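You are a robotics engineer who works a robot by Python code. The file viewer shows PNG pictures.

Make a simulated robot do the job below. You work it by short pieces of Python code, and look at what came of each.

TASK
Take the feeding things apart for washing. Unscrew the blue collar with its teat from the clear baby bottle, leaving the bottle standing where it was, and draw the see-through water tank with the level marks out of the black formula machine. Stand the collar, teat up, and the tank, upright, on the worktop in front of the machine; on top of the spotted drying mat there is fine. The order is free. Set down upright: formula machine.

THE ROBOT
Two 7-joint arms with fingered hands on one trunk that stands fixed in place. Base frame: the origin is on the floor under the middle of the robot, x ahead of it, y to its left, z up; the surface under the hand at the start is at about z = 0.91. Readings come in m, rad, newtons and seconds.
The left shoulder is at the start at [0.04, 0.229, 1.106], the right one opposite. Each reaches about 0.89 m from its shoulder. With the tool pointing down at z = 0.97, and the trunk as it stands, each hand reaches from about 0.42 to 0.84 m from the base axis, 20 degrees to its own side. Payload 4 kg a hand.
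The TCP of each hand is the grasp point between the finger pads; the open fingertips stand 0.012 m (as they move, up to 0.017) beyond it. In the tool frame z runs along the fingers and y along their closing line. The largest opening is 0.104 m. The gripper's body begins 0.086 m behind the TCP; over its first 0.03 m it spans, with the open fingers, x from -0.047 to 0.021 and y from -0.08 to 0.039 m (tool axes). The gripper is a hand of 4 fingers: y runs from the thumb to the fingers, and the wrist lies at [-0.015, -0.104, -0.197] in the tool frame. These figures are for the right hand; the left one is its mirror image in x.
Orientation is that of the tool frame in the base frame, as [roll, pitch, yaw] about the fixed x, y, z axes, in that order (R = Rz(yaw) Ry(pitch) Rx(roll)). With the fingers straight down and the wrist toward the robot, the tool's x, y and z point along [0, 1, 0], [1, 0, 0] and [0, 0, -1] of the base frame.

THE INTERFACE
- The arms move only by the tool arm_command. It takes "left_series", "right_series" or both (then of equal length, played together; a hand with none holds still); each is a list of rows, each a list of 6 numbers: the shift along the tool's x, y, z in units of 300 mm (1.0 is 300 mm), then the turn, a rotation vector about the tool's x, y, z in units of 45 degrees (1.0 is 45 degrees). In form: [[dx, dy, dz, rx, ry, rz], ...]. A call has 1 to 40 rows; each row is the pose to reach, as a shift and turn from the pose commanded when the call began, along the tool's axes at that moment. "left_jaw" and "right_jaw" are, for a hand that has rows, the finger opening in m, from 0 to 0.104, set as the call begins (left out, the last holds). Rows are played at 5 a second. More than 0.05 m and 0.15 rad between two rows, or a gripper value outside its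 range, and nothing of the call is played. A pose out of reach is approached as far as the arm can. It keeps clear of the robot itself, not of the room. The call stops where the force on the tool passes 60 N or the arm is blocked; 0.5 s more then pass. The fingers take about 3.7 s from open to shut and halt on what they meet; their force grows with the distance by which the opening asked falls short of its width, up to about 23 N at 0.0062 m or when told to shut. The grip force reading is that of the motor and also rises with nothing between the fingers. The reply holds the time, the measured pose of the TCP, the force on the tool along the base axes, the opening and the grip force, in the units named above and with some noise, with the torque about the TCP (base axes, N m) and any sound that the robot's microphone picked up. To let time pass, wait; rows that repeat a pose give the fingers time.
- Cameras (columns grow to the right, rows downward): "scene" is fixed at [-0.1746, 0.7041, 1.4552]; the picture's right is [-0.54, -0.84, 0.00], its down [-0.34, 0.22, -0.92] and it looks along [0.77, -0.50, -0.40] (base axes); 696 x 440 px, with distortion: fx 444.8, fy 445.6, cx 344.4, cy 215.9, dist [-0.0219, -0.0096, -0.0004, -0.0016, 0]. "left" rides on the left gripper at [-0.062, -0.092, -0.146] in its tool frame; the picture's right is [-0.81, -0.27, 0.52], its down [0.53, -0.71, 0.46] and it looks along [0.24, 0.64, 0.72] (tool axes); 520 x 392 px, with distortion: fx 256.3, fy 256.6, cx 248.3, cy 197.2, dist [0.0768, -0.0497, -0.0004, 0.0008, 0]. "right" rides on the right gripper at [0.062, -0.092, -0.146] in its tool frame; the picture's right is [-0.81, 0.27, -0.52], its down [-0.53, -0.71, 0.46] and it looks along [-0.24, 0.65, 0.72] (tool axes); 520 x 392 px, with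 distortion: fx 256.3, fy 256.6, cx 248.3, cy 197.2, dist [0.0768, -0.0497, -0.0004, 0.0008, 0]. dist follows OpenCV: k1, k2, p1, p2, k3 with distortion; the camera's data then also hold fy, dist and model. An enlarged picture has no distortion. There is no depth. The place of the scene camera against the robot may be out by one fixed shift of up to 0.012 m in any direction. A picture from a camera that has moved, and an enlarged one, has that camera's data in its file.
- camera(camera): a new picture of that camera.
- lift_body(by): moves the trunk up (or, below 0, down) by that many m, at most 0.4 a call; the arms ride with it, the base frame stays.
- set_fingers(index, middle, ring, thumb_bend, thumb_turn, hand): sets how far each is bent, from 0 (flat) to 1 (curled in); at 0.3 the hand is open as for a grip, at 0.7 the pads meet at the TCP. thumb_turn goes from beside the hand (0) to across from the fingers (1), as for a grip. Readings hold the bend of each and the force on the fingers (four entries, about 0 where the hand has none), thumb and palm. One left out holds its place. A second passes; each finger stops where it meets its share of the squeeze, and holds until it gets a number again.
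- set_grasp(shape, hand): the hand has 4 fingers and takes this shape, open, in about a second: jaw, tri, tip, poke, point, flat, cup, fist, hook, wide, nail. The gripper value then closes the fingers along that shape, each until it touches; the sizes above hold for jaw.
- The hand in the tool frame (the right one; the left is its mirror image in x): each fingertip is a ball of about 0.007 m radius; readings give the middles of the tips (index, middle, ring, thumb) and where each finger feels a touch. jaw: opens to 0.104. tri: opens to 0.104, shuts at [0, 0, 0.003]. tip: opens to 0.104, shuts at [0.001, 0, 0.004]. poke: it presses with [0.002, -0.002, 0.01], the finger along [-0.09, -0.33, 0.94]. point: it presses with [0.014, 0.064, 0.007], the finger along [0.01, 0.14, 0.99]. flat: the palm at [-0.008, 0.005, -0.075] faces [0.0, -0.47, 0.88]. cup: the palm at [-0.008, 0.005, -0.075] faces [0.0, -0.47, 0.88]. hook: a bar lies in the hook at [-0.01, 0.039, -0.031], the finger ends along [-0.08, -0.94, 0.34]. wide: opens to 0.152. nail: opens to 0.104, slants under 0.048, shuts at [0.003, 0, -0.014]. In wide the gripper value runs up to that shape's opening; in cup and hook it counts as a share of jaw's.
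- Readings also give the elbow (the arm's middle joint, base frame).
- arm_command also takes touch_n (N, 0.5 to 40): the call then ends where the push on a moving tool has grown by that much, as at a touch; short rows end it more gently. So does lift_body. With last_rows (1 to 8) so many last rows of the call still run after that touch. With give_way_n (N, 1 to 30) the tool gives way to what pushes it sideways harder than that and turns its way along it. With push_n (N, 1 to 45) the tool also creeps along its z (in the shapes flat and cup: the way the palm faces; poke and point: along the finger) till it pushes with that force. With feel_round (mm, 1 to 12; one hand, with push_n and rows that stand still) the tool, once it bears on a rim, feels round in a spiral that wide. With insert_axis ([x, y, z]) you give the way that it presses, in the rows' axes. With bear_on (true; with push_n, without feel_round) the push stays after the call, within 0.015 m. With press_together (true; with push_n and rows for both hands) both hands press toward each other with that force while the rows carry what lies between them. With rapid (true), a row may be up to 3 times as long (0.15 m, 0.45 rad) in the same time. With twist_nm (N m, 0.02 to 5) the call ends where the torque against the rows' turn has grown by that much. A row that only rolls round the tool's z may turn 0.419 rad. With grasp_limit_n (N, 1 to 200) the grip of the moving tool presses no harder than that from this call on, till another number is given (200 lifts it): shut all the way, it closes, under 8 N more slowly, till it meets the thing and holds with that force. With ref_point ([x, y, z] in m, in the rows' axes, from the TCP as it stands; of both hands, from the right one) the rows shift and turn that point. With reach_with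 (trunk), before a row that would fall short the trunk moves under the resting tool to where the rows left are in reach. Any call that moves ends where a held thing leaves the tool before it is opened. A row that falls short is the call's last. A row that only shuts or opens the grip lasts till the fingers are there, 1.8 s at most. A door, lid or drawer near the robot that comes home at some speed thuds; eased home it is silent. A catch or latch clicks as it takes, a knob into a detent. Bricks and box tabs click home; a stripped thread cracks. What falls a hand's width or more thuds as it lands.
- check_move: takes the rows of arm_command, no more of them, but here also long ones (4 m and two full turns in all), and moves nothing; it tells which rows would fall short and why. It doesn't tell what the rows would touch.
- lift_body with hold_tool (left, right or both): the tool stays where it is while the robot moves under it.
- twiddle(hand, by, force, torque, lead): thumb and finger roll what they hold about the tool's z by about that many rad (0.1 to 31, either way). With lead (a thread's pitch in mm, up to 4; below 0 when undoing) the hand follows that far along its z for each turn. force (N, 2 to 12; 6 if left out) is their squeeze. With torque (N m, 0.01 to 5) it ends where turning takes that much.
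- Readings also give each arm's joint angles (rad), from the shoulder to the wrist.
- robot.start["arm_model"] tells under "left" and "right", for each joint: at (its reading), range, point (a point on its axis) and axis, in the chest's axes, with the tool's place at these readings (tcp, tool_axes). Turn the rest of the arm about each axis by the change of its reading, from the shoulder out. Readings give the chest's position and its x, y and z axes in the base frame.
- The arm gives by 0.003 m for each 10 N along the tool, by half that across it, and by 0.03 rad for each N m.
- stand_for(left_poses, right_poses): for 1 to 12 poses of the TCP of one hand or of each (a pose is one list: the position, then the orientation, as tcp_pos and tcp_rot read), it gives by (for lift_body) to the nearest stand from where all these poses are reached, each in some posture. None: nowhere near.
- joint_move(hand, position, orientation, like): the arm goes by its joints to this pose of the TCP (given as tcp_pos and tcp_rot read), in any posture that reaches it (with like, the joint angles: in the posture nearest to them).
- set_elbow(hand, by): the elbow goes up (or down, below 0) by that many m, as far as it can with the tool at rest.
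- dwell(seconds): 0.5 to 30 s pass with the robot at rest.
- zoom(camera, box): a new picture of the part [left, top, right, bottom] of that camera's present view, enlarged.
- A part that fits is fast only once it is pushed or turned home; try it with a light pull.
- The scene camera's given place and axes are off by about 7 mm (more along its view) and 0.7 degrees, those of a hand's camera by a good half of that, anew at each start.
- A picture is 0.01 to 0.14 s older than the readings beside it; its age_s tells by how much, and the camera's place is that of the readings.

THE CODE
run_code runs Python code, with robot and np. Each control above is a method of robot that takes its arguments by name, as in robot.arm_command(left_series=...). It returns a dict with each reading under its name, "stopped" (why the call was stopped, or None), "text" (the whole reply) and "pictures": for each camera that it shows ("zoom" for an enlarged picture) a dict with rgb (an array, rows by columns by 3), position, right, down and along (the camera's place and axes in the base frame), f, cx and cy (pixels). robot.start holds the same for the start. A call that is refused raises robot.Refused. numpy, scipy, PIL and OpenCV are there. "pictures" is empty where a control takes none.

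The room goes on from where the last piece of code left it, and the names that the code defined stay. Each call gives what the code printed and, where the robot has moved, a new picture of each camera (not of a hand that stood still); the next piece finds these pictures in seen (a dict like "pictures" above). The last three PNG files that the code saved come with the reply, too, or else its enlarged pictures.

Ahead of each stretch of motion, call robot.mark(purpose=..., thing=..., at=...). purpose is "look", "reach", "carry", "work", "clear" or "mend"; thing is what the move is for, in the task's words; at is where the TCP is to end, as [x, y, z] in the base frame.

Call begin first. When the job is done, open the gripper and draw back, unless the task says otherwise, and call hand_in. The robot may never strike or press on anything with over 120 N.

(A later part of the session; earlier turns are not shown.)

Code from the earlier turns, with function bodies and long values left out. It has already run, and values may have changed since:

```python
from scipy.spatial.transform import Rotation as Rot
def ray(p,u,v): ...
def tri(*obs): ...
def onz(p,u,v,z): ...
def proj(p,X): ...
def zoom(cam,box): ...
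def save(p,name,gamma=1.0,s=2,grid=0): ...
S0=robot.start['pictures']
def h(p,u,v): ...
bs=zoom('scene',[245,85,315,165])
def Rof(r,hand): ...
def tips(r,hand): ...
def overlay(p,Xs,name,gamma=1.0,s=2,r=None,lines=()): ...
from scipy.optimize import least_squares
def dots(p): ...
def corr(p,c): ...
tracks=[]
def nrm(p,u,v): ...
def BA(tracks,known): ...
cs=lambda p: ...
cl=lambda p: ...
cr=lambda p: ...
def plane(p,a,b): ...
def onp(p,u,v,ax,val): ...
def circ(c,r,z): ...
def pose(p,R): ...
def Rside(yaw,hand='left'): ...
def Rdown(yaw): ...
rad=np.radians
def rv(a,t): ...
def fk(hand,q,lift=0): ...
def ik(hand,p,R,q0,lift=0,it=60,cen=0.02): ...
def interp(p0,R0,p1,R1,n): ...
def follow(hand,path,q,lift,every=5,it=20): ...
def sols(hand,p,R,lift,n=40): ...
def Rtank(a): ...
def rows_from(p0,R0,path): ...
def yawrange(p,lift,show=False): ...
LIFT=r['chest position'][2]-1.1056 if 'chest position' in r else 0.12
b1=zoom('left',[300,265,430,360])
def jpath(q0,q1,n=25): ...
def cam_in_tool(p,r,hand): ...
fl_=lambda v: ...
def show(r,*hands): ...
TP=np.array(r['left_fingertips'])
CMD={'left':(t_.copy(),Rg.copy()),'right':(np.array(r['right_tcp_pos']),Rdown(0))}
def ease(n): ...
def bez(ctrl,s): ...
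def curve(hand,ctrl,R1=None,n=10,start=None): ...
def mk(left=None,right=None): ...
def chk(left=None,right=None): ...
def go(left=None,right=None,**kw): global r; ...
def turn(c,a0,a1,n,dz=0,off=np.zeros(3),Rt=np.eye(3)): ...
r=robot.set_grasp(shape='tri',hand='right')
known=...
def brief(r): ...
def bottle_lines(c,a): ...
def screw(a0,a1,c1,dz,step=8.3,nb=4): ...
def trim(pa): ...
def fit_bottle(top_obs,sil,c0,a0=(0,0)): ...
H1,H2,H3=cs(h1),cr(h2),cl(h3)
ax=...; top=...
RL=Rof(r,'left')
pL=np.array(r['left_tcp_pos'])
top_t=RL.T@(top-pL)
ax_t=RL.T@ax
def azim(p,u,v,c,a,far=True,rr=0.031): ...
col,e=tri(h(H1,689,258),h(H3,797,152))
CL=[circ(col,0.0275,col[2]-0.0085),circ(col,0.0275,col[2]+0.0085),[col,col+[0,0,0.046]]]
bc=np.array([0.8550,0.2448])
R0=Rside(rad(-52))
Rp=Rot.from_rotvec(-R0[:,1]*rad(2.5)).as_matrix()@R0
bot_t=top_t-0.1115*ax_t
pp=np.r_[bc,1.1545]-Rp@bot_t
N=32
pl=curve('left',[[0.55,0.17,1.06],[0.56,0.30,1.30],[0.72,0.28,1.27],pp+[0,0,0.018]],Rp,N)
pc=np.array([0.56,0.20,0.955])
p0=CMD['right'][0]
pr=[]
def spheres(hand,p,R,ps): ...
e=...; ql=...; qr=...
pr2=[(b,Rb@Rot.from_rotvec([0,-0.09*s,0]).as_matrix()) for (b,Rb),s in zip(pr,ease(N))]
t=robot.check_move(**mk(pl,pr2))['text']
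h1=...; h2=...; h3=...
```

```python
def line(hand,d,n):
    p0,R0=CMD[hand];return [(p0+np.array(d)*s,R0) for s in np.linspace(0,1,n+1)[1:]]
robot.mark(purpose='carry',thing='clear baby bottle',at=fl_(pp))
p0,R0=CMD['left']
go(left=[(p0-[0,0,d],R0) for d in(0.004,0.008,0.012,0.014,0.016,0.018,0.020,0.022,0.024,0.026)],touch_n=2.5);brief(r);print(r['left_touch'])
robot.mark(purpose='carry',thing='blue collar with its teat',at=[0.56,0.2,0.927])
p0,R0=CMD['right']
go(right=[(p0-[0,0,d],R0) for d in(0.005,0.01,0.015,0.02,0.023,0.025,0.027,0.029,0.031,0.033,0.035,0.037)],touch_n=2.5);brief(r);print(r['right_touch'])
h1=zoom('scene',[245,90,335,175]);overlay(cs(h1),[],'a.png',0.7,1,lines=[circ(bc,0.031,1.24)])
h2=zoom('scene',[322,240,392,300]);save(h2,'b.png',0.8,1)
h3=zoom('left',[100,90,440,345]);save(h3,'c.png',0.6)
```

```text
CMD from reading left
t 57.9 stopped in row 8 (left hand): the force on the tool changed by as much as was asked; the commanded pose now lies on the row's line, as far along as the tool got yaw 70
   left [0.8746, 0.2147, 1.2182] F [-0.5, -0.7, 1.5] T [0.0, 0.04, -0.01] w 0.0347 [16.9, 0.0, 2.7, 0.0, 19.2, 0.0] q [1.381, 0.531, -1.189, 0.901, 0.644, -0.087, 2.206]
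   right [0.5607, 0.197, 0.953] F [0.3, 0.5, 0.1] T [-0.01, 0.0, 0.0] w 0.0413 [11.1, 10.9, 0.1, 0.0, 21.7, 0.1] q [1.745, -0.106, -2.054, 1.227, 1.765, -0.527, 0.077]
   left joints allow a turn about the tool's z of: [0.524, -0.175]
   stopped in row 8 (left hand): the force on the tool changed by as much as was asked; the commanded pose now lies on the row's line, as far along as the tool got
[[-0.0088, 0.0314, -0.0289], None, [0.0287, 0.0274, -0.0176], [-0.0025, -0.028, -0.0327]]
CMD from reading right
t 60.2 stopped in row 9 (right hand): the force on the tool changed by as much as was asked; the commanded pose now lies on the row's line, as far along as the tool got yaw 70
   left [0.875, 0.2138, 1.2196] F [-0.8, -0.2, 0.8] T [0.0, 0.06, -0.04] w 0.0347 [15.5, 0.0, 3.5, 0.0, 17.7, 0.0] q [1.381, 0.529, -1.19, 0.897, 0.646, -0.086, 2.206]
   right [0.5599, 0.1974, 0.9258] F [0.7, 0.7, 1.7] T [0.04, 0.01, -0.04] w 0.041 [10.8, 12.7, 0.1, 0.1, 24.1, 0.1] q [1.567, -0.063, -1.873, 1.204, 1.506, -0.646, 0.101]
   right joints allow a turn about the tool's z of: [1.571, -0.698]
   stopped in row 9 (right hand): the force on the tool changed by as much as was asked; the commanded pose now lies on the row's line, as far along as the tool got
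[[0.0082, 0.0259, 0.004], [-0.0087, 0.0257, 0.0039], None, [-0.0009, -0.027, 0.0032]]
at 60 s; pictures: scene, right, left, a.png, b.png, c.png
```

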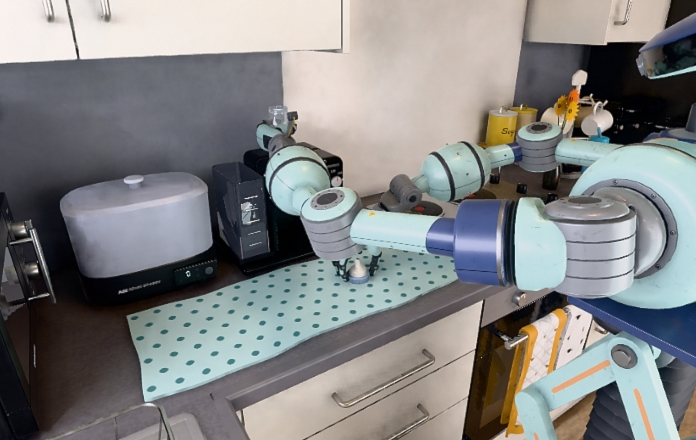

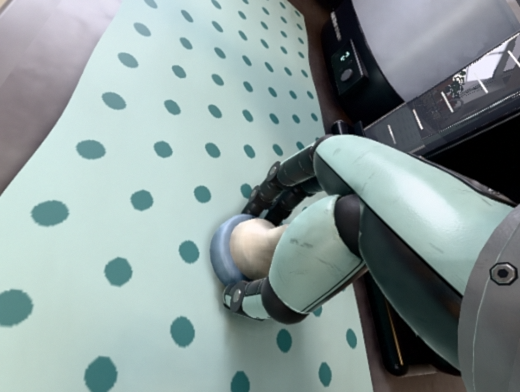

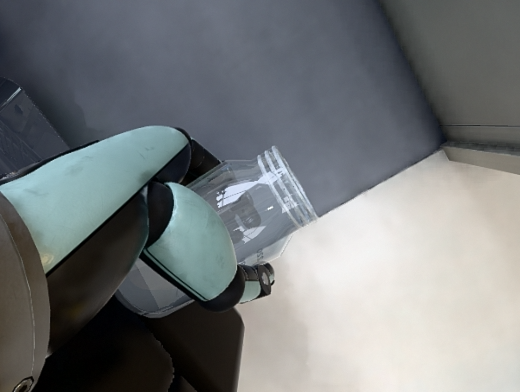

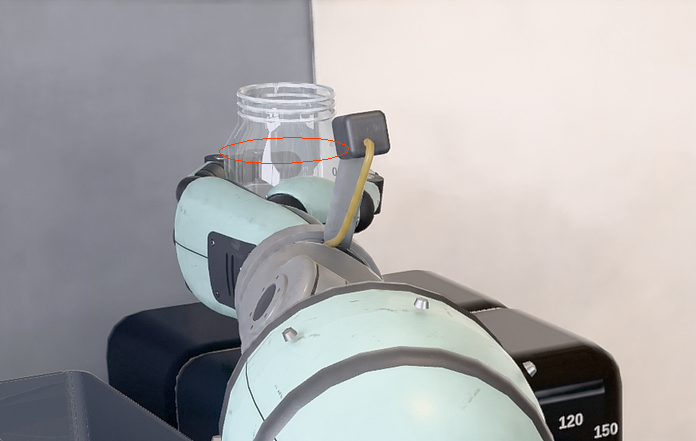

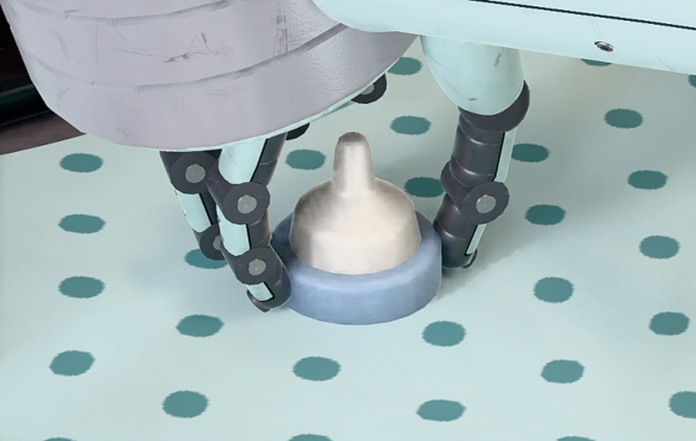

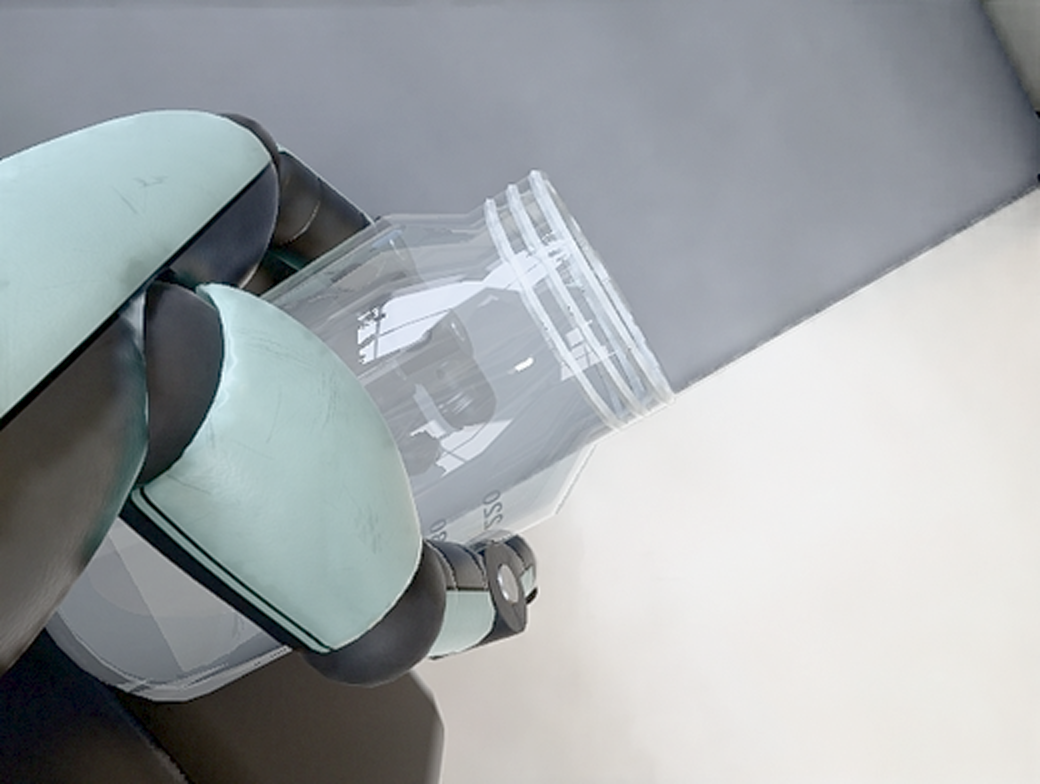

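```python
robot.mark(purpose='clear',thing='clear baby bottle and blue collar with its teat',at=fl_(CMD['left'][0]))
go(left=[CMD['left']],right=[CMD['right']],left_jaw=0.104,right_jaw=0.085);brief(r)
print(r['left_fingertips'],r['right_fingertips'])
h1=zoom('scene',[245,90,335,175]);overlay(cs(h1),[],'a.png',0.7,1,lines=[circ(bc,0.031,1.24)])
h3=zoom('left',[100,90,440,392]);overlay(cl(h3),[],'b.png',0.6,lines=[circ(bc,0.031,1.24),circ(bc,0.031,1.158)])
h2=zoom('right',[310,0,520,170]);save(h2,'c.png',0.5)
```

```text
t 63.4 None yaw 70
   left [0.876, 0.2155, 1.2191] F [0.06, -0.01, 0.18] T [0.05, 0.01, -0.01] w 0.1007 [0.0, 0.0, 0.0, 0.0, 0.0, 0.1] q [1.388, 0.525, -1.201, 0.887, 0.651, -0.077, 2.208]
   right [0.5596, 0.1979, 0.9254] F [0.01, 0.04, 1.18] T [0.01, 0.02, 0.01] w 0.0842 [0.1, 0.0, 0.0, 0.1, 0.0, 0.1] q [1.567, -0.065, -1.873, 1.204, 1.506, -0.646, 0.099]
   left joints allow a turn about the tool's z of: [0.524, -0.175]
   right joints allow a turn about the tool's z of: [1.571, -0.698]
[[-0.0059, 0.0571, 0.0021], [0.0116, 0.0584, 0.0041], [0.0279, 0.059, 0.0002], [-0.0003, -0.0598, 0.0027]] [[0.009, 0.0495, 0.0042], [-0.0086, 0.049, 0.0039], [-0.0251, -0.0079, -0.0554], [0.0004, -0.0511, 0.0036]]
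at 63 s; pictures: scene, right, left, a.png, b.png, c.png
```

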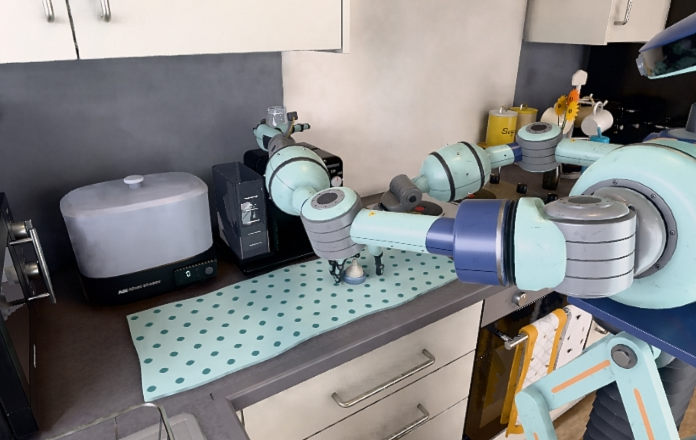

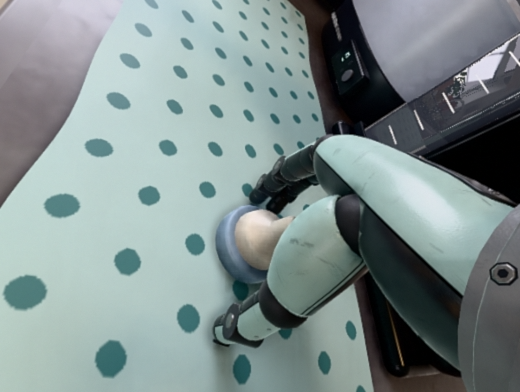

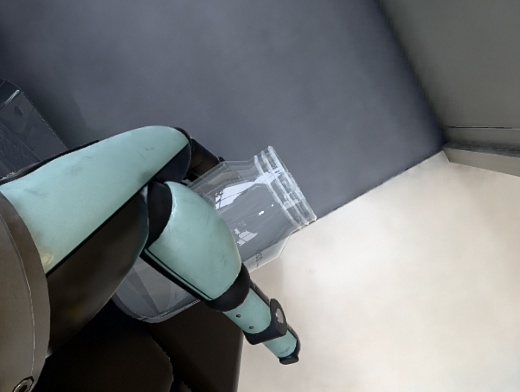

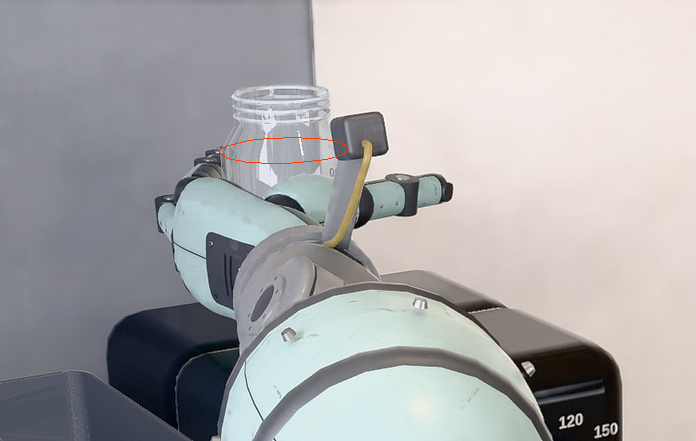

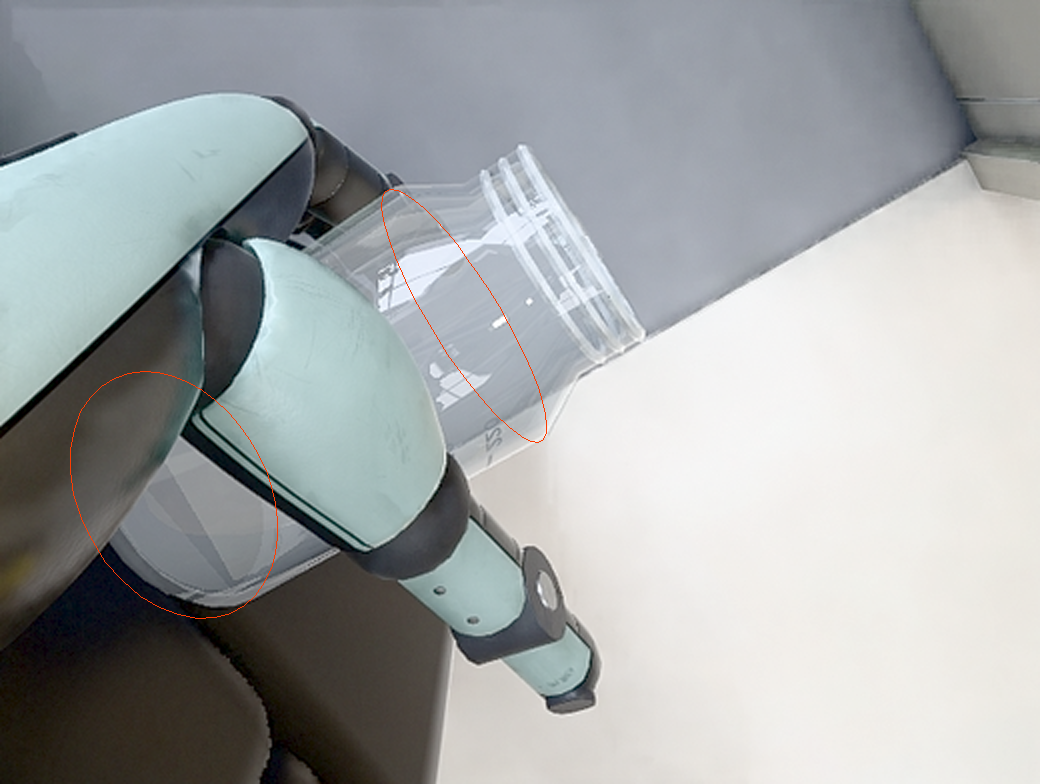

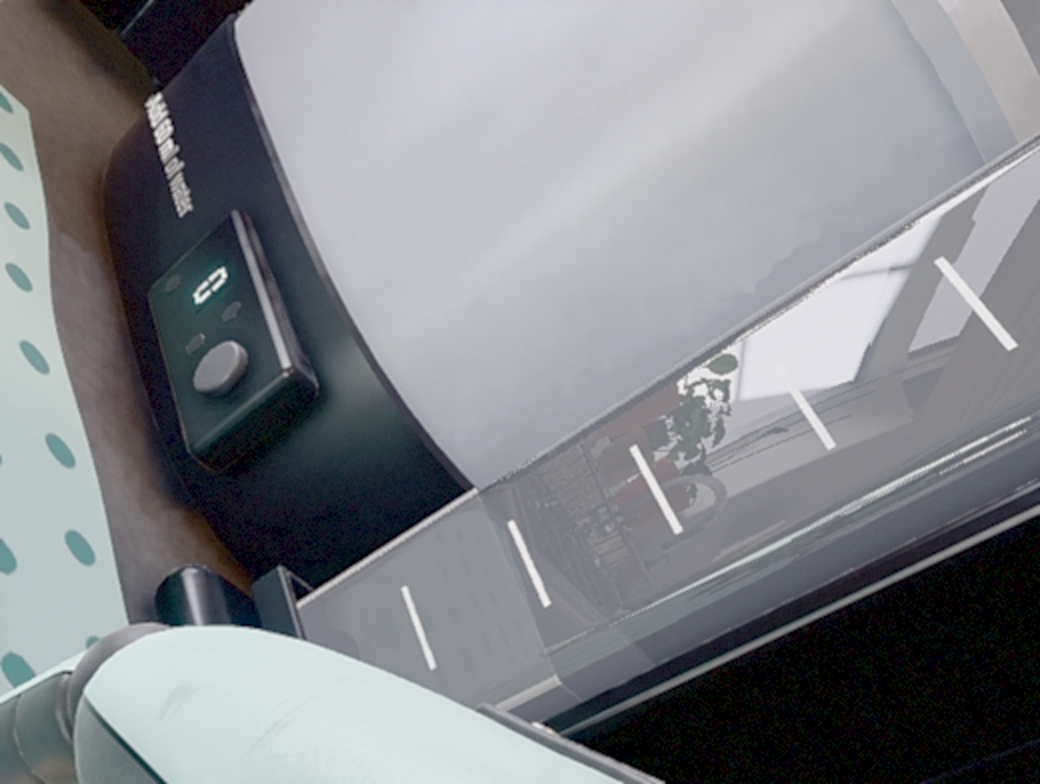

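```python
t3=h2
new={'m5L':(405,587),'m5R':(434,668),'m4L':(512,521),'m4R':(548,605),'m1L':(939,258),'m1R':(1014,348)}
for ob,kind in tracks:
    if kind in new: ob.append(('right',*h(t3,*new[kind]),2.0))
C,P=BA(tracks,known);print({k:P[k] for k in new})
Rt=Rtank(rad(24));ty=0.3725
pt_pre=np.array([0.742,ty-0.011,1.165])
p0,R0=CMD['left'];back=-R0[:,2].copy();back[2]=0
N=30;pl=[];w=Rot.from_matrix(Rt@R0.T).as_rotvec()
for i in range(1,N+1):
    s=i/N;e1=s*s*(3-2*s);u=np.clip((s-0.3)/0.7,0,1);e2=u*u*(3-2*u)
    pl.append((bez([p0,p0+back*0.09+[0,0,0.008],p0+back*0.2+[0,0,0.02],pt_pre+[-0.01,0,0.05],pt_pre],e1),Rot.from_rotvec(w*e2).as_matrix()@R0))
q0,Rr0=CMD['right'];park=np.array([0.48,-0.02,1.15]);w=Rot.from_matrix(Rdown(rad(35))@Rr0.T).as_rotvec();pr=[]
for i in range(1,N+1):
    s=min(1,i/22);e1=s*s*(3-2*s);u=np.clip((s-0.3)/0.7,0,1);e2=u*u*(3-2*u)
    pr.append((bez([q0,q0+[0.002,0.007,0.07],q0+[0,0.01,0.15],park+[0.02,0.08,-0.04],park],e1),Rot.from_rotvec(w*e2).as_matrix()@Rr0))
chk(pl,pr)
ql=np.array(r['left_joint angles']);qr=np.array(r['right_joint angles'])
for i,((a,Ra),(b,Rb)) in enumerate(zip(pl,pr)):
    ql,e,psl=ik('left',a,Ra,ql,LIFT,14);qr,e2,psr=ik('right',b,Rb,qr,LIFT,14)
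    d=min(np.linalg.norm(x-y)-rx-ry for x,rx in spheres('left',a,Ra,psl) for y,ry in spheres('right',b,Rb,psr))
    T_=a+TP@Ra.T
    if i%2: print(i,a.round(3),'tip-bottle %.3f'%(np.linalg.norm(T_[:,:2]-bc,axis=1).min()-0.038),'tipz %.3f'%T_[:,2].min(),'wr',psl[5].round(2),ql.round(1),b.round(3),'gap %.3f'%d)
print(max(np.linalg.norm(Rot.from_matrix(a[1]@b[1].T).as_rotvec()) for a,b in zip(pl[:-1],pl[1:])))
```

```text
rms 0.6132062542873192 matz 0.9161687451061292
[[-0.0072 -0.0055 -0.0069 -0.0001 -0.0002 -0.0016]
 [-0.0006  0.0013  0.0054  0.011  -0.0064  0.0049]
 [-0.0033 -0.0043  0.0025 -0.0068  0.0005  0.0001]]
{'m5L': array([0.7451, 0.3872, 0.972 ]), 'm5R': array([0.7454, 0.3566, 0.9712]), 'm4L': array([0.745 , 0.3872, 1.002 ]), 'm4R': array([0.7451, 0.3567, 1.0016]), 'm1L': array([0.7454, 0.3873, 1.0919]), 'm1R': array([0.7454, 0.3566, 1.0916])}
every row is in reach
left fingertips at the last pose, as now bent (base frame): [[0.795, 0.355, 1.186], [0.797, 0.372, 1.186], [0.795, 0.389, 1.19], [0.688, 0.36, 1.139]]
right fingertips at the last pose, as now bent (base frame): [[0.514, 0.017, 1.147], [0.525, 0.002, 1.147], [0.488, -0.043, 1.206], [0.437, -0.048, 1.148]]
1 [0.872 0.218 1.219] tip-bottle 0.027 tipz 1.190 wr [0.67 0.31 1.2 ] [ 1.4  0.5 -1.1  0.9  0.7 -0.1  2.1] [0.56  0.198 0.932] gap 0.111
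3 [0.864 0.229 1.22 ] tip-bottle 0.021 tipz 1.191 wr [0.66 0.32 1.2 ] [ 1.3  0.6 -1.1  1.   0.8 -0.1  2. ] [0.56  0.199 0.951] gap 0.101
5 [0.851 0.245 1.222] tip-bottle 0.017 tipz 1.193 wr [0.65 0.34 1.2 ] [ 1.3  0.6 -1.   1.   0.9 -0.2  1.9] [0.559 0.199 0.978] gap 0.095
7 [0.835 0.265 1.224] tip-bottle 0.023 tipz 1.195 wr [0.63 0.36 1.2 ] [ 1.2  0.7 -1.   1.1  0.9 -0.2  1.8] [0.556 0.191 1.01 ] gap 0.101
9 [0.817 0.288 1.226] tip-bottle 0.039 tipz 1.198 wr [0.61 0.38 1.2 ] [ 1.2  0.8 -1.   1.2  1.  -0.2  1.8] [0.547 0.17  1.044] gap 0.129
11 [0.797 0.31  1.226] tip-bottle 0.060 tipz 1.201 wr [0.6  0.41 1.21] [ 1.3  0.9 -1.   1.3  1.1 -0.2  1.7] [0.533 0.136 1.074] gap 0.176
13 [0.779 0.33  1.225] tip-bottle 0.080 tipz 1.204 wr [0.58 0.43 1.23] [ 1.3  1.  -1.2  1.3  1.3 -0.2  1.5] [0.516 0.092 1.1  ] gap 0.239
15 [0.764 0.345 1.221] tip-bottle 0.095 tipz 1.207 wr [0.57 0.44 1.25] [ 1.4  1.  -1.2  1.3  1.4 -0.3  1.2] [0.5   0.047 1.121] gap 0.299
17 [0.752 0.354 1.215] tip-bottle 0.103 tipz 1.197 wr [0.56 0.45 1.27] [ 1.4  1.  -1.2  1.4  1.4 -0.4  1.1] [0.489 0.01  1.136] gap 0.325
19 [0.745 0.36  1.206] tip-bottle 0.105 tipz 1.183 wr [0.55 0.44 1.29] [ 1.5  1.  -1.2  1.4  1.3 -0.6  0.9] [ 0.482 -0.012  1.146] gap 0.331
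21 [0.741 0.361 1.195] tip-bottle 0.102 tipz 1.170 wr [0.55 0.43 1.3 ] [ 1.5  1.  -1.2  1.4  1.2 -0.7  0.8] [ 0.48 -0.02  1.15] gap 0.318
23 [0.74  0.362 1.184] tip-bottle 0.097 tipz 1.157 wr [0.56 0.41 1.3 ] [ 1.5  1.  -1.3  1.4  1.1 -0.8  0.7] [ 0.48 -0.02  1.15] gap 0.298
25 [0.741 0.362 1.174] tip-bottle 0.092 tipz 1.147 wr [0.56 0.39 1.3 ] [ 1.6  1.  -1.3  1.4  1.1 -0.8  0.7] [ 0.48 -0.02  1.15] gap 0.281
27 [0.742 0.362 1.168] tip-bottle 0.089 tipz 1.141 wr [0.57 0.38 1.3 ] [ 1.6  1.  -1.3  1.4  1.  -0.9  0.6] [ 0.48 -0.02  1.15] gap 0.270
29 [0.742 0.362 1.165] tip-bottle 0.088 tipz 1.139 wr [0.57 0.38 1.3 ] [ 1.5  0.9 -1.3  1.4  1.  -0.9  0.6] [ 0.48 -0.02  1.15] gap 0.266
0.11549560846417815
at 63 s; pictures: scene
```

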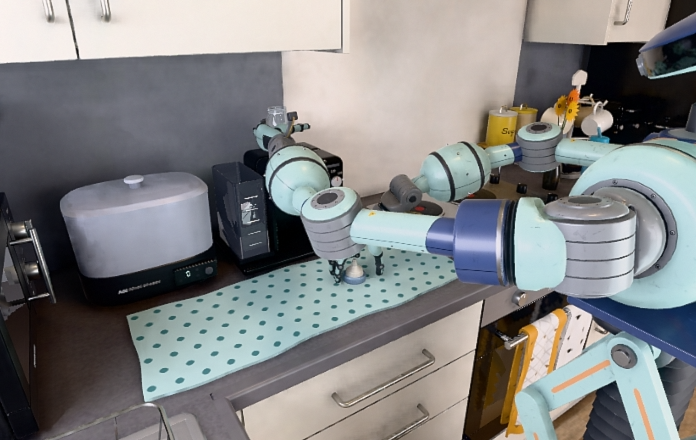

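```python
robot.mark(purpose='reach',thing='see-through water tank',at=fl_(pt_pre))
go(left=pl,right=pr);brief(r)
def box(x0,x1,y0,y1,z): return [np.array(v) for v in([x0,y0,z],[x1,y0,z],[x1,y1,z],[x0,y1,z],[x0,y0,z])]
TK=[box(0.746,0.916,0.334,0.410,1.1315)]
g1=zoom('scene',[190,90,330,280]);overlay(cs(g1),tips(r,'left'),'a.png',0.55,r=0.007,lines=TK)
g2=zoom('left',[120,60,480,392]);overlay(cl(g2),tips(r,'left'),'b.png',0.55,r=0.007,lines=TK)
```

```text
t 72.3 None yaw 35
   left [0.743, 0.3619, 1.1659] F [0.6, 0.2, -1.0] T [-0.04, -0.04, -0.04] w 0.1007 [0.0, 0.0, 0.1, 0.1, 0.1, 0.0] q [1.232, 0.822, -0.754, 1.445, 0.784, -1.086, 0.442]
   right [0.4792, -0.0183, 1.1523] F [-0.4, 0.3, 0.2] T [-0.03, 0.01, -0.01] w 0.0842 [0.1, 0.0, 0.0, 0.0, 0.0, 0.0] q [1.89, 0.609, -1.527, 2.066, 1.384, -1.229, 0.934]
   left joints allow a turn about the tool's z of: [1.222, -1.92]
   right joints allow a turn about the tool's z of: [2.793, -3.316]
at 72 s; pictures: scene, right, left, a.png, b.png
```

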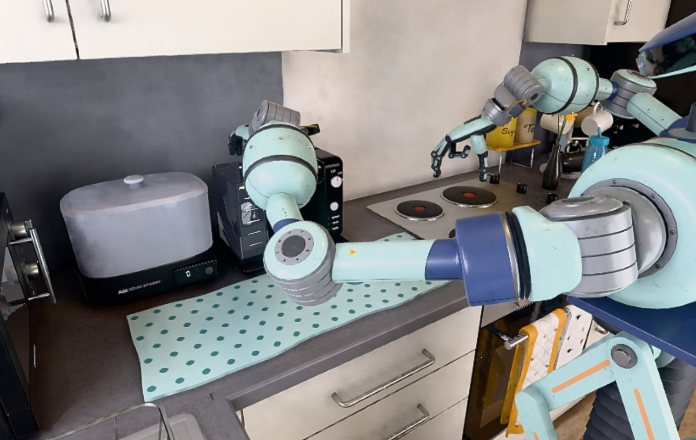

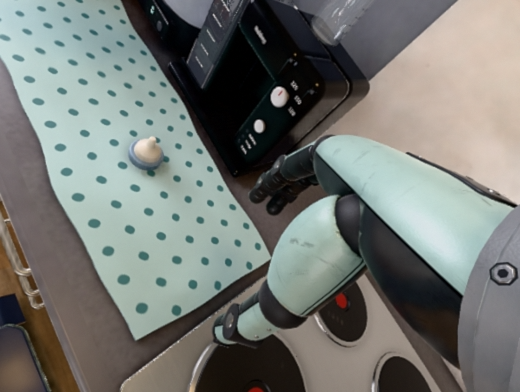

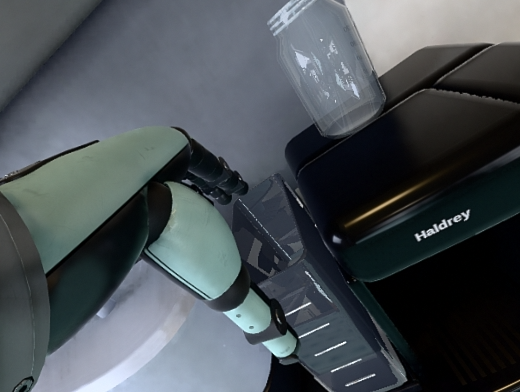

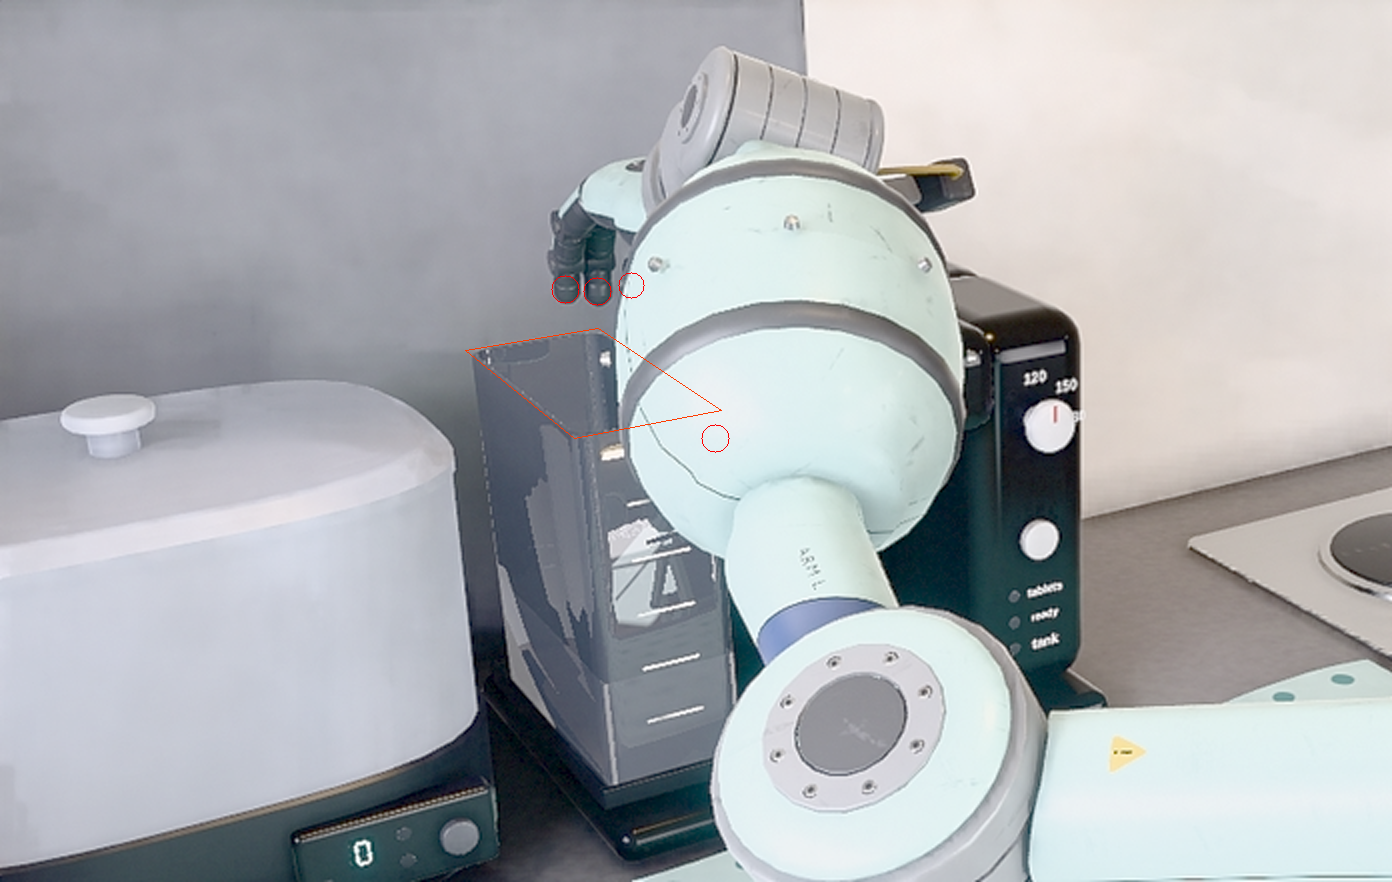

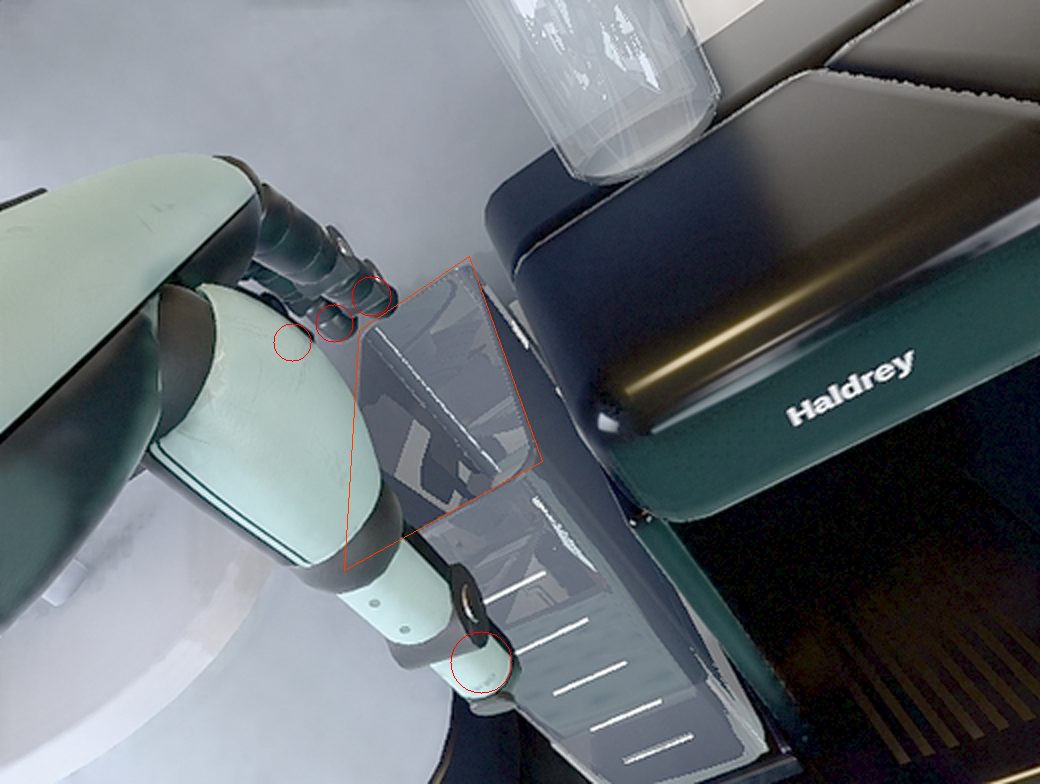

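```python
pt=np.array([0.7452,0.361,1.0705])
robot.mark(purpose='reach',thing='see-through water tank',at=fl_(pt))
go(left=interp(*CMD['left'],pt,Rt,10),left_jaw=0.03,touch_n=4);show(r,'left')
g1=zoom('scene',[190,120,330,280]);overlay(cs(g1),tips(r,'left'),'a.png',0.55,r=0.007,lines=TK)
g2=zoom('left',[100,60,420,340]);overlay(cl(g2),tips(r,'left'),'b.png',0.55,r=0.007,lines=TK)
```

```text
CMD from reading left
t 77.0 stopped stopped in row 10 (left hand): the force on the tool changed by as much as was asked; the commanded pose now lies on the row's line, as far along as the tool got
   left_tcp_pos: [0.7468, 0.3594, 1.0721]
   left_tcp_rot: [2.715, 0.001, 1.583]
   left_contact_force: [2.1, 1.1, 2.3]
   left_ft_torque: [-0.02, 0.13, 0.04]
   left_gripper_width: 0.0288
   left_gripper_force: 0.0
   left_shape: jaw
   left_bend: [0.58, 0.59, 0.58, 0.59, 1.0]
   left_finger forces: [3.7, 0.0, 0.0, 0.1, 0.1, 0.0]
   left_fingertips: [[-0.0066, 0.0227, 0.0031], [0.0111, 0.0217, 0.0045], [0.0281, 0.0233, -0.0002], [0.0001, -0.0225, 0.0025]]
   left_touch: [[-0.0096, 0.0268, -0.0544], -, -, -]
   left_joint angles: [1.045, 0.829, -0.754, 1.459, 0.686, -0.927, 0.506]
   left_elbow: [0.2666, 0.4722, 1.1203]
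   left joints allow a turn about the tool's z of: [1.396, -2.094]
   stopped in row 10 (left hand): the force on the tool changed by as much as was asked; the commanded pose now lies on the row's line, as far along as the tool got
at 77 s; pictures: scene, left, a.png, b.png
```

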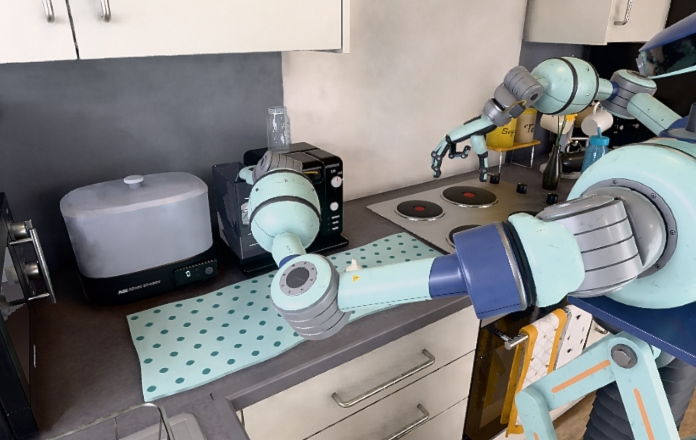

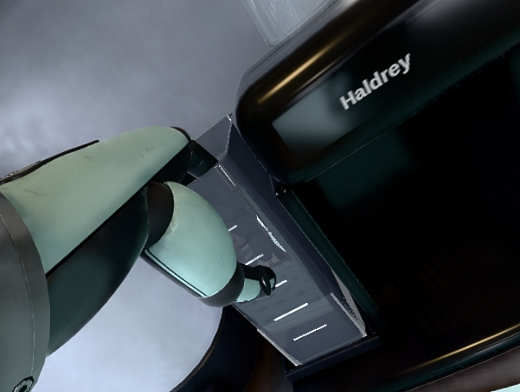

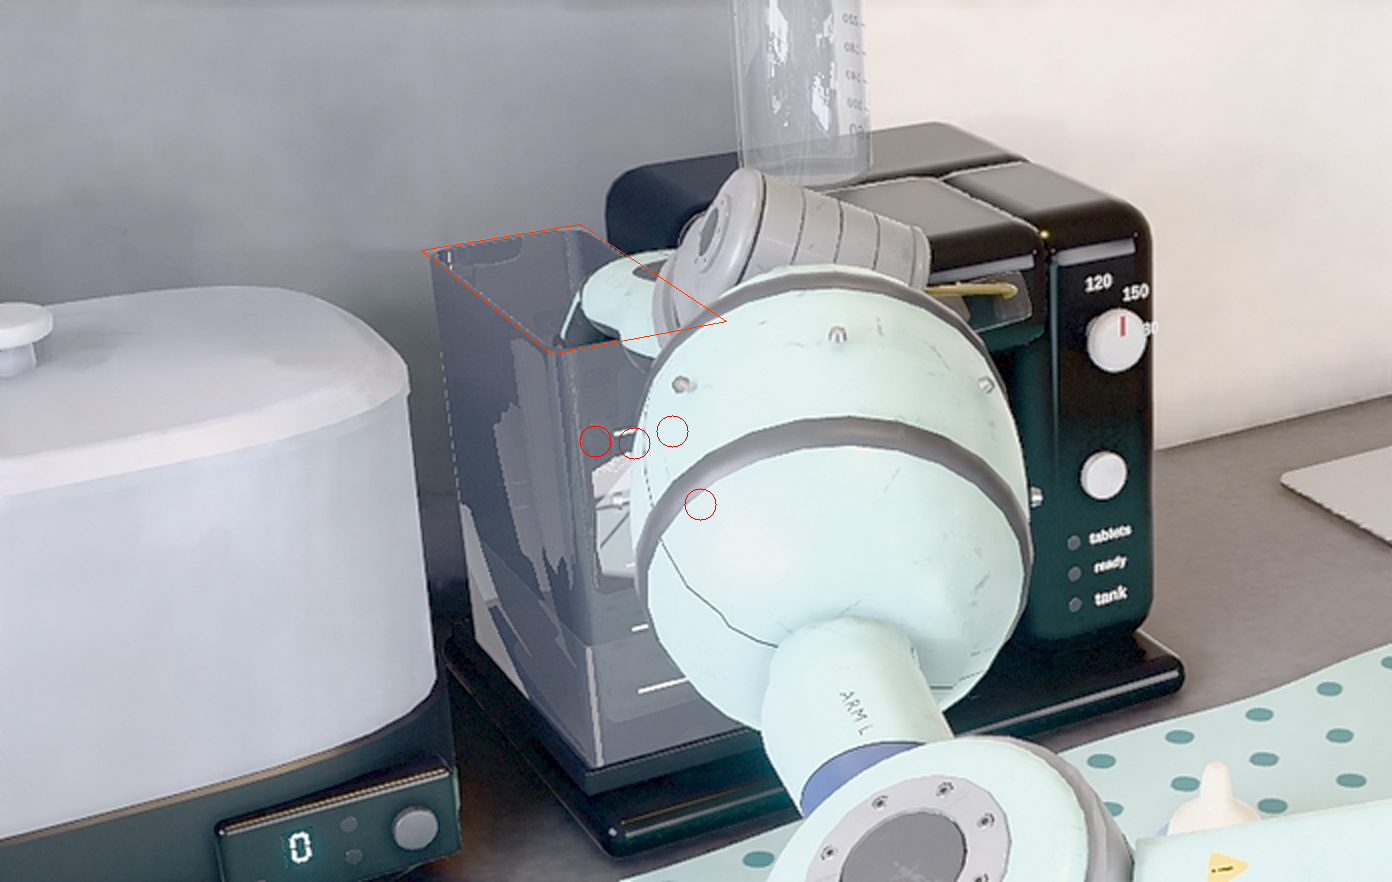

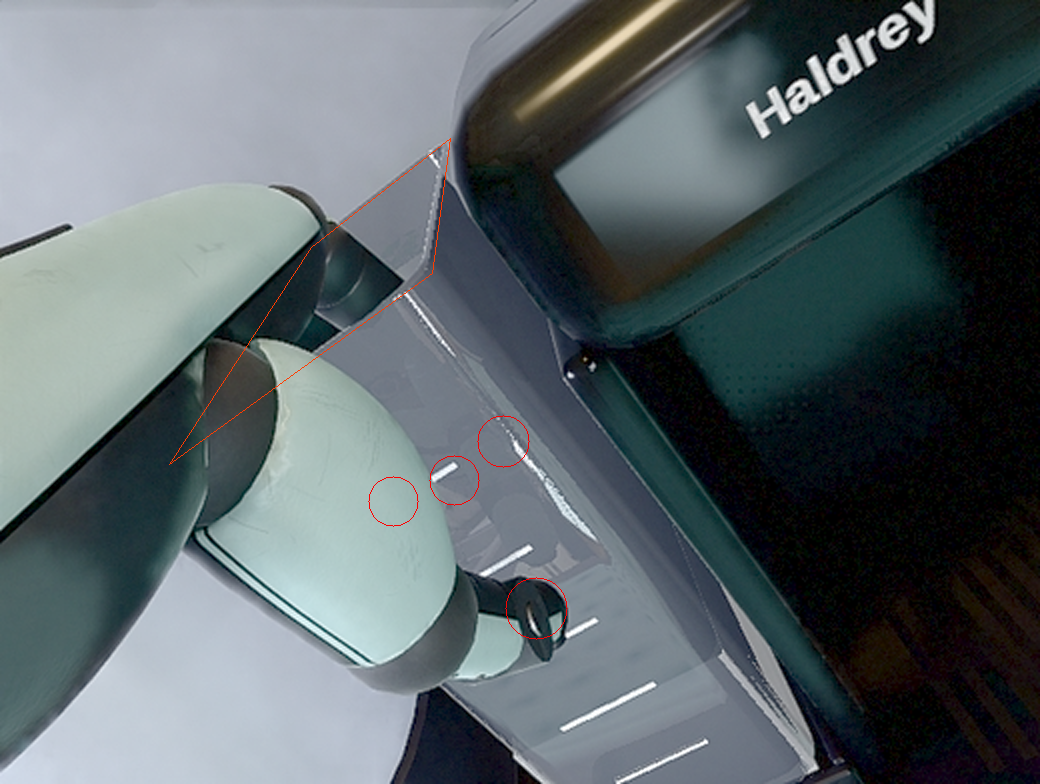

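```python
CMD['left']=(np.array([0.7452,0.361,1.0718]),Rt)
Rt=Rtank(rad(22));pt=np.array([0.7455,0.361,1.0718])
go(left=[(pt,Rt)]*8,left_jaw=0.0);show(r,'left')
g1=zoom('scene',[190,120,330,280]);overlay(cs(g1),tips(r,'left'),'a.png',0.55,r=0.007,lines=TK)
g2=zoom('left',[160,90,420,392]);overlay(cl(g2),tips(r,'left'),'b.png',0.55,r=0.007,lines=TK)
```

```text
t 79.7 stopped None
   left_tcp_pos: [0.7457, 0.3589, 1.0696]
   left_tcp_rot: [2.775, 0.002, 1.578]
   left_contact_force: [-0.8, -1.2, -0.2]
   left_mean force: [0.12, -0.24, 0.91]
   left_ft_torque: [-0.02, 0.73, -0.05]
   left_gripper_width: 0.0064
   left_gripper_force: 23.2
   left_shape: jaw
   left_bend: [0.7, 0.7, 0.69, 0.7, 1.0]
   left_finger forces: [11.6, 7.3, 1.9, 0.0, 19.8, 0.0]
   left_fingertips: [[-0.0062, 0.0114, 0.0003], [0.0127, 0.0073, 0.0034], [0.0266, 0.0101, -0.0007], [0.0001, -0.0056, 0.0012]]
   left_touch: [[-0.01, 0.0249, -0.0569], [0.0121, 0.0018, 0.0023], [0.03, 0.0257, -0.056], [0.0002, -0.0023, 0.004]]
   left_joint angles: [1.082, 0.812, -0.766, 1.419, 0.737, -0.979, 0.464]
   left_elbow: [0.273, 0.4604, 1.1256]
   left joints allow a turn about the tool's z of: [1.222, -1.92]
at 80 s; pictures: scene, left, a.png, b.png
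```

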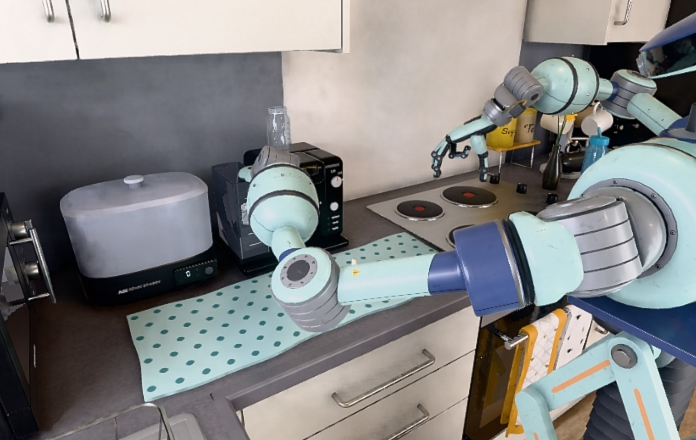

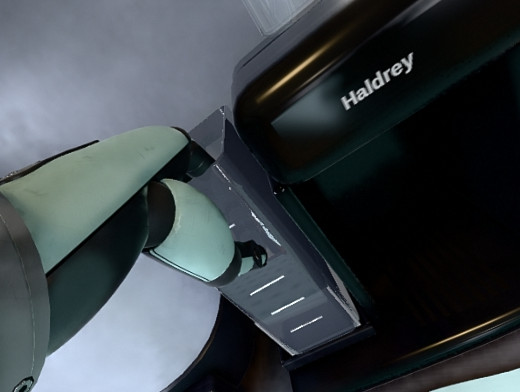

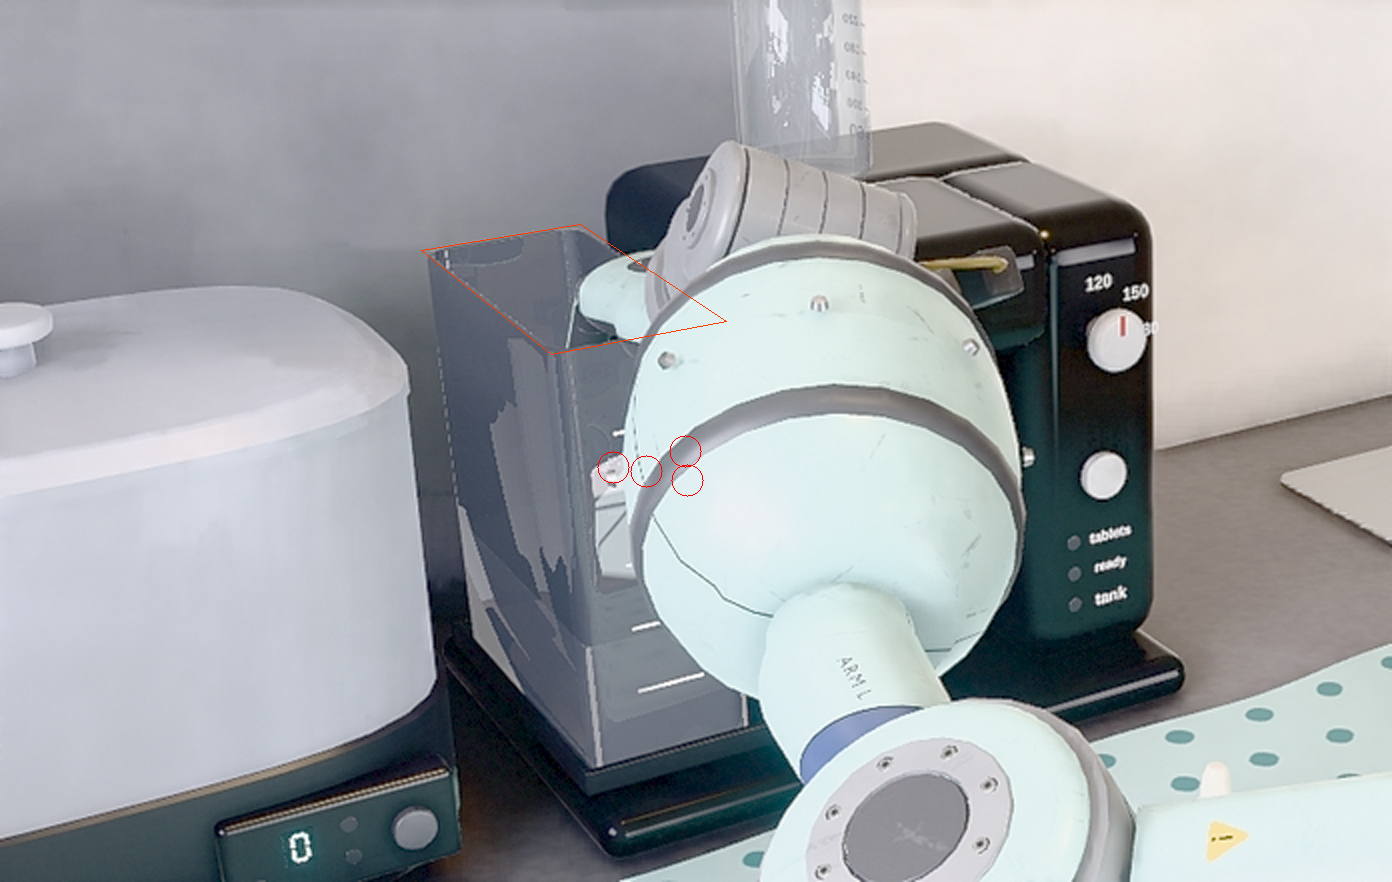

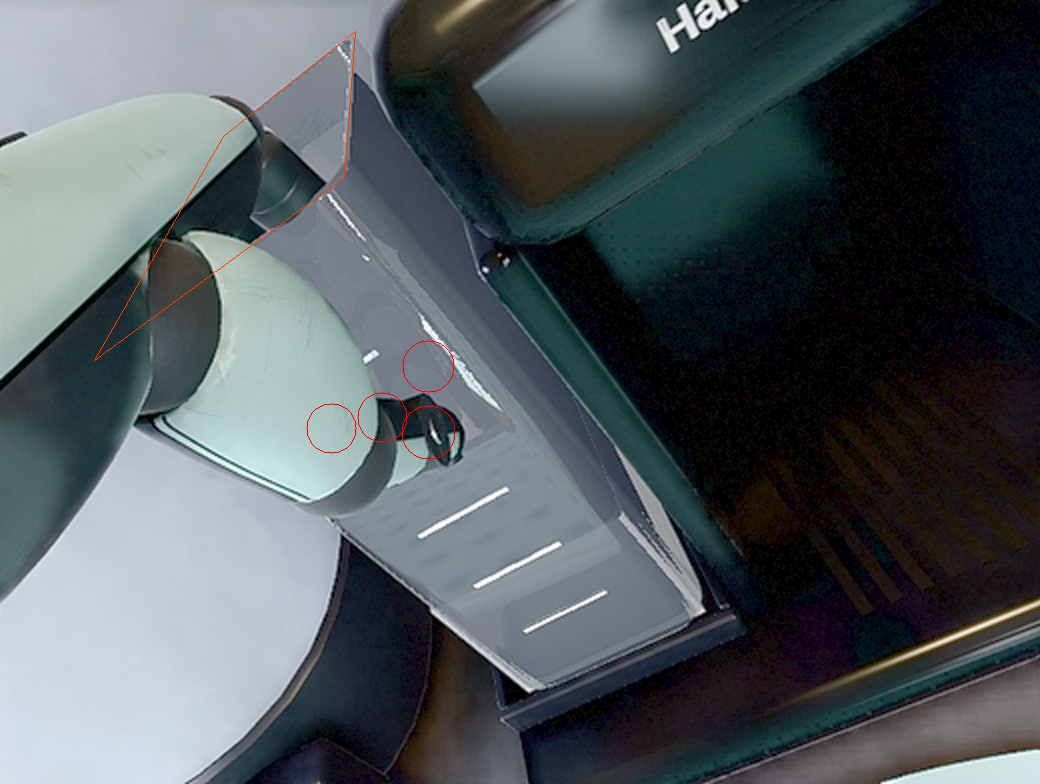

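```python
p1=pt+[0,0,0.026]
robot.mark(purpose='work',thing='see-through water tank',at=fl_(p1))
go(left=interp(*CMD['left'],p1,Rtank(rad(23)),8),touch_n=25);show(r,'left')
g1=zoom('scene',[190,120,330,280]);overlay(cs(g1),[],'a.png',0.55,lines=[box(0.746,0.916,0.334,0.410,1.1315+r['left_tcp_pos'][2]-1.0696)])
g2=zoom('left',[160,90,420,392]);save(g2,'b.png',0.55)
g3=zoom('right',[150,0,280,110]);save(g3,'c.png',0.5)
```

```text
t 82.4 stopped None
   left_tcp_pos: [0.7447, 0.3602, 1.0979]
   left_tcp_rot: [2.739, 0.0, 1.582]
   left_contact_force: [-0.4, 0.3, -8.4]
   left_ft_torque: [-0.12, 0.72, -0.09]
   left_gripper_width: 0.0056
   left_gripper_force: 23.0
   left_shape: jaw
   left_bend: [0.67, 0.7, 0.7, 0.7, 1.0]
   left_finger forces: [12.5, 10.1, 2.2, 0.0, 22.8, 0.0]
   left_fingertips: [[-0.0055, 0.0125, 0.0024], [0.0058, 0.0053, 0.0037], [0.0282, 0.008, -0.0008], [-0.002, -0.0067, 0.0031]]
   left_touch: [[-0.0084, 0.026, -0.051], [0.0065, 0.0013, 0.0019], [0.0266, 0.0031, -0.0026], [-0.0011, -0.0029, 0.0036]]
   left_joint angles: [1.103, 0.826, -0.745, 1.459, 0.73, -1.0, 0.473]
   left_elbow: [0.272, 0.4693, 1.1344]
   left joints allow a turn about the tool's z of: [1.222, -1.92]
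at 82 s; pictures: scene, left, a.png, b.png, c.png
```

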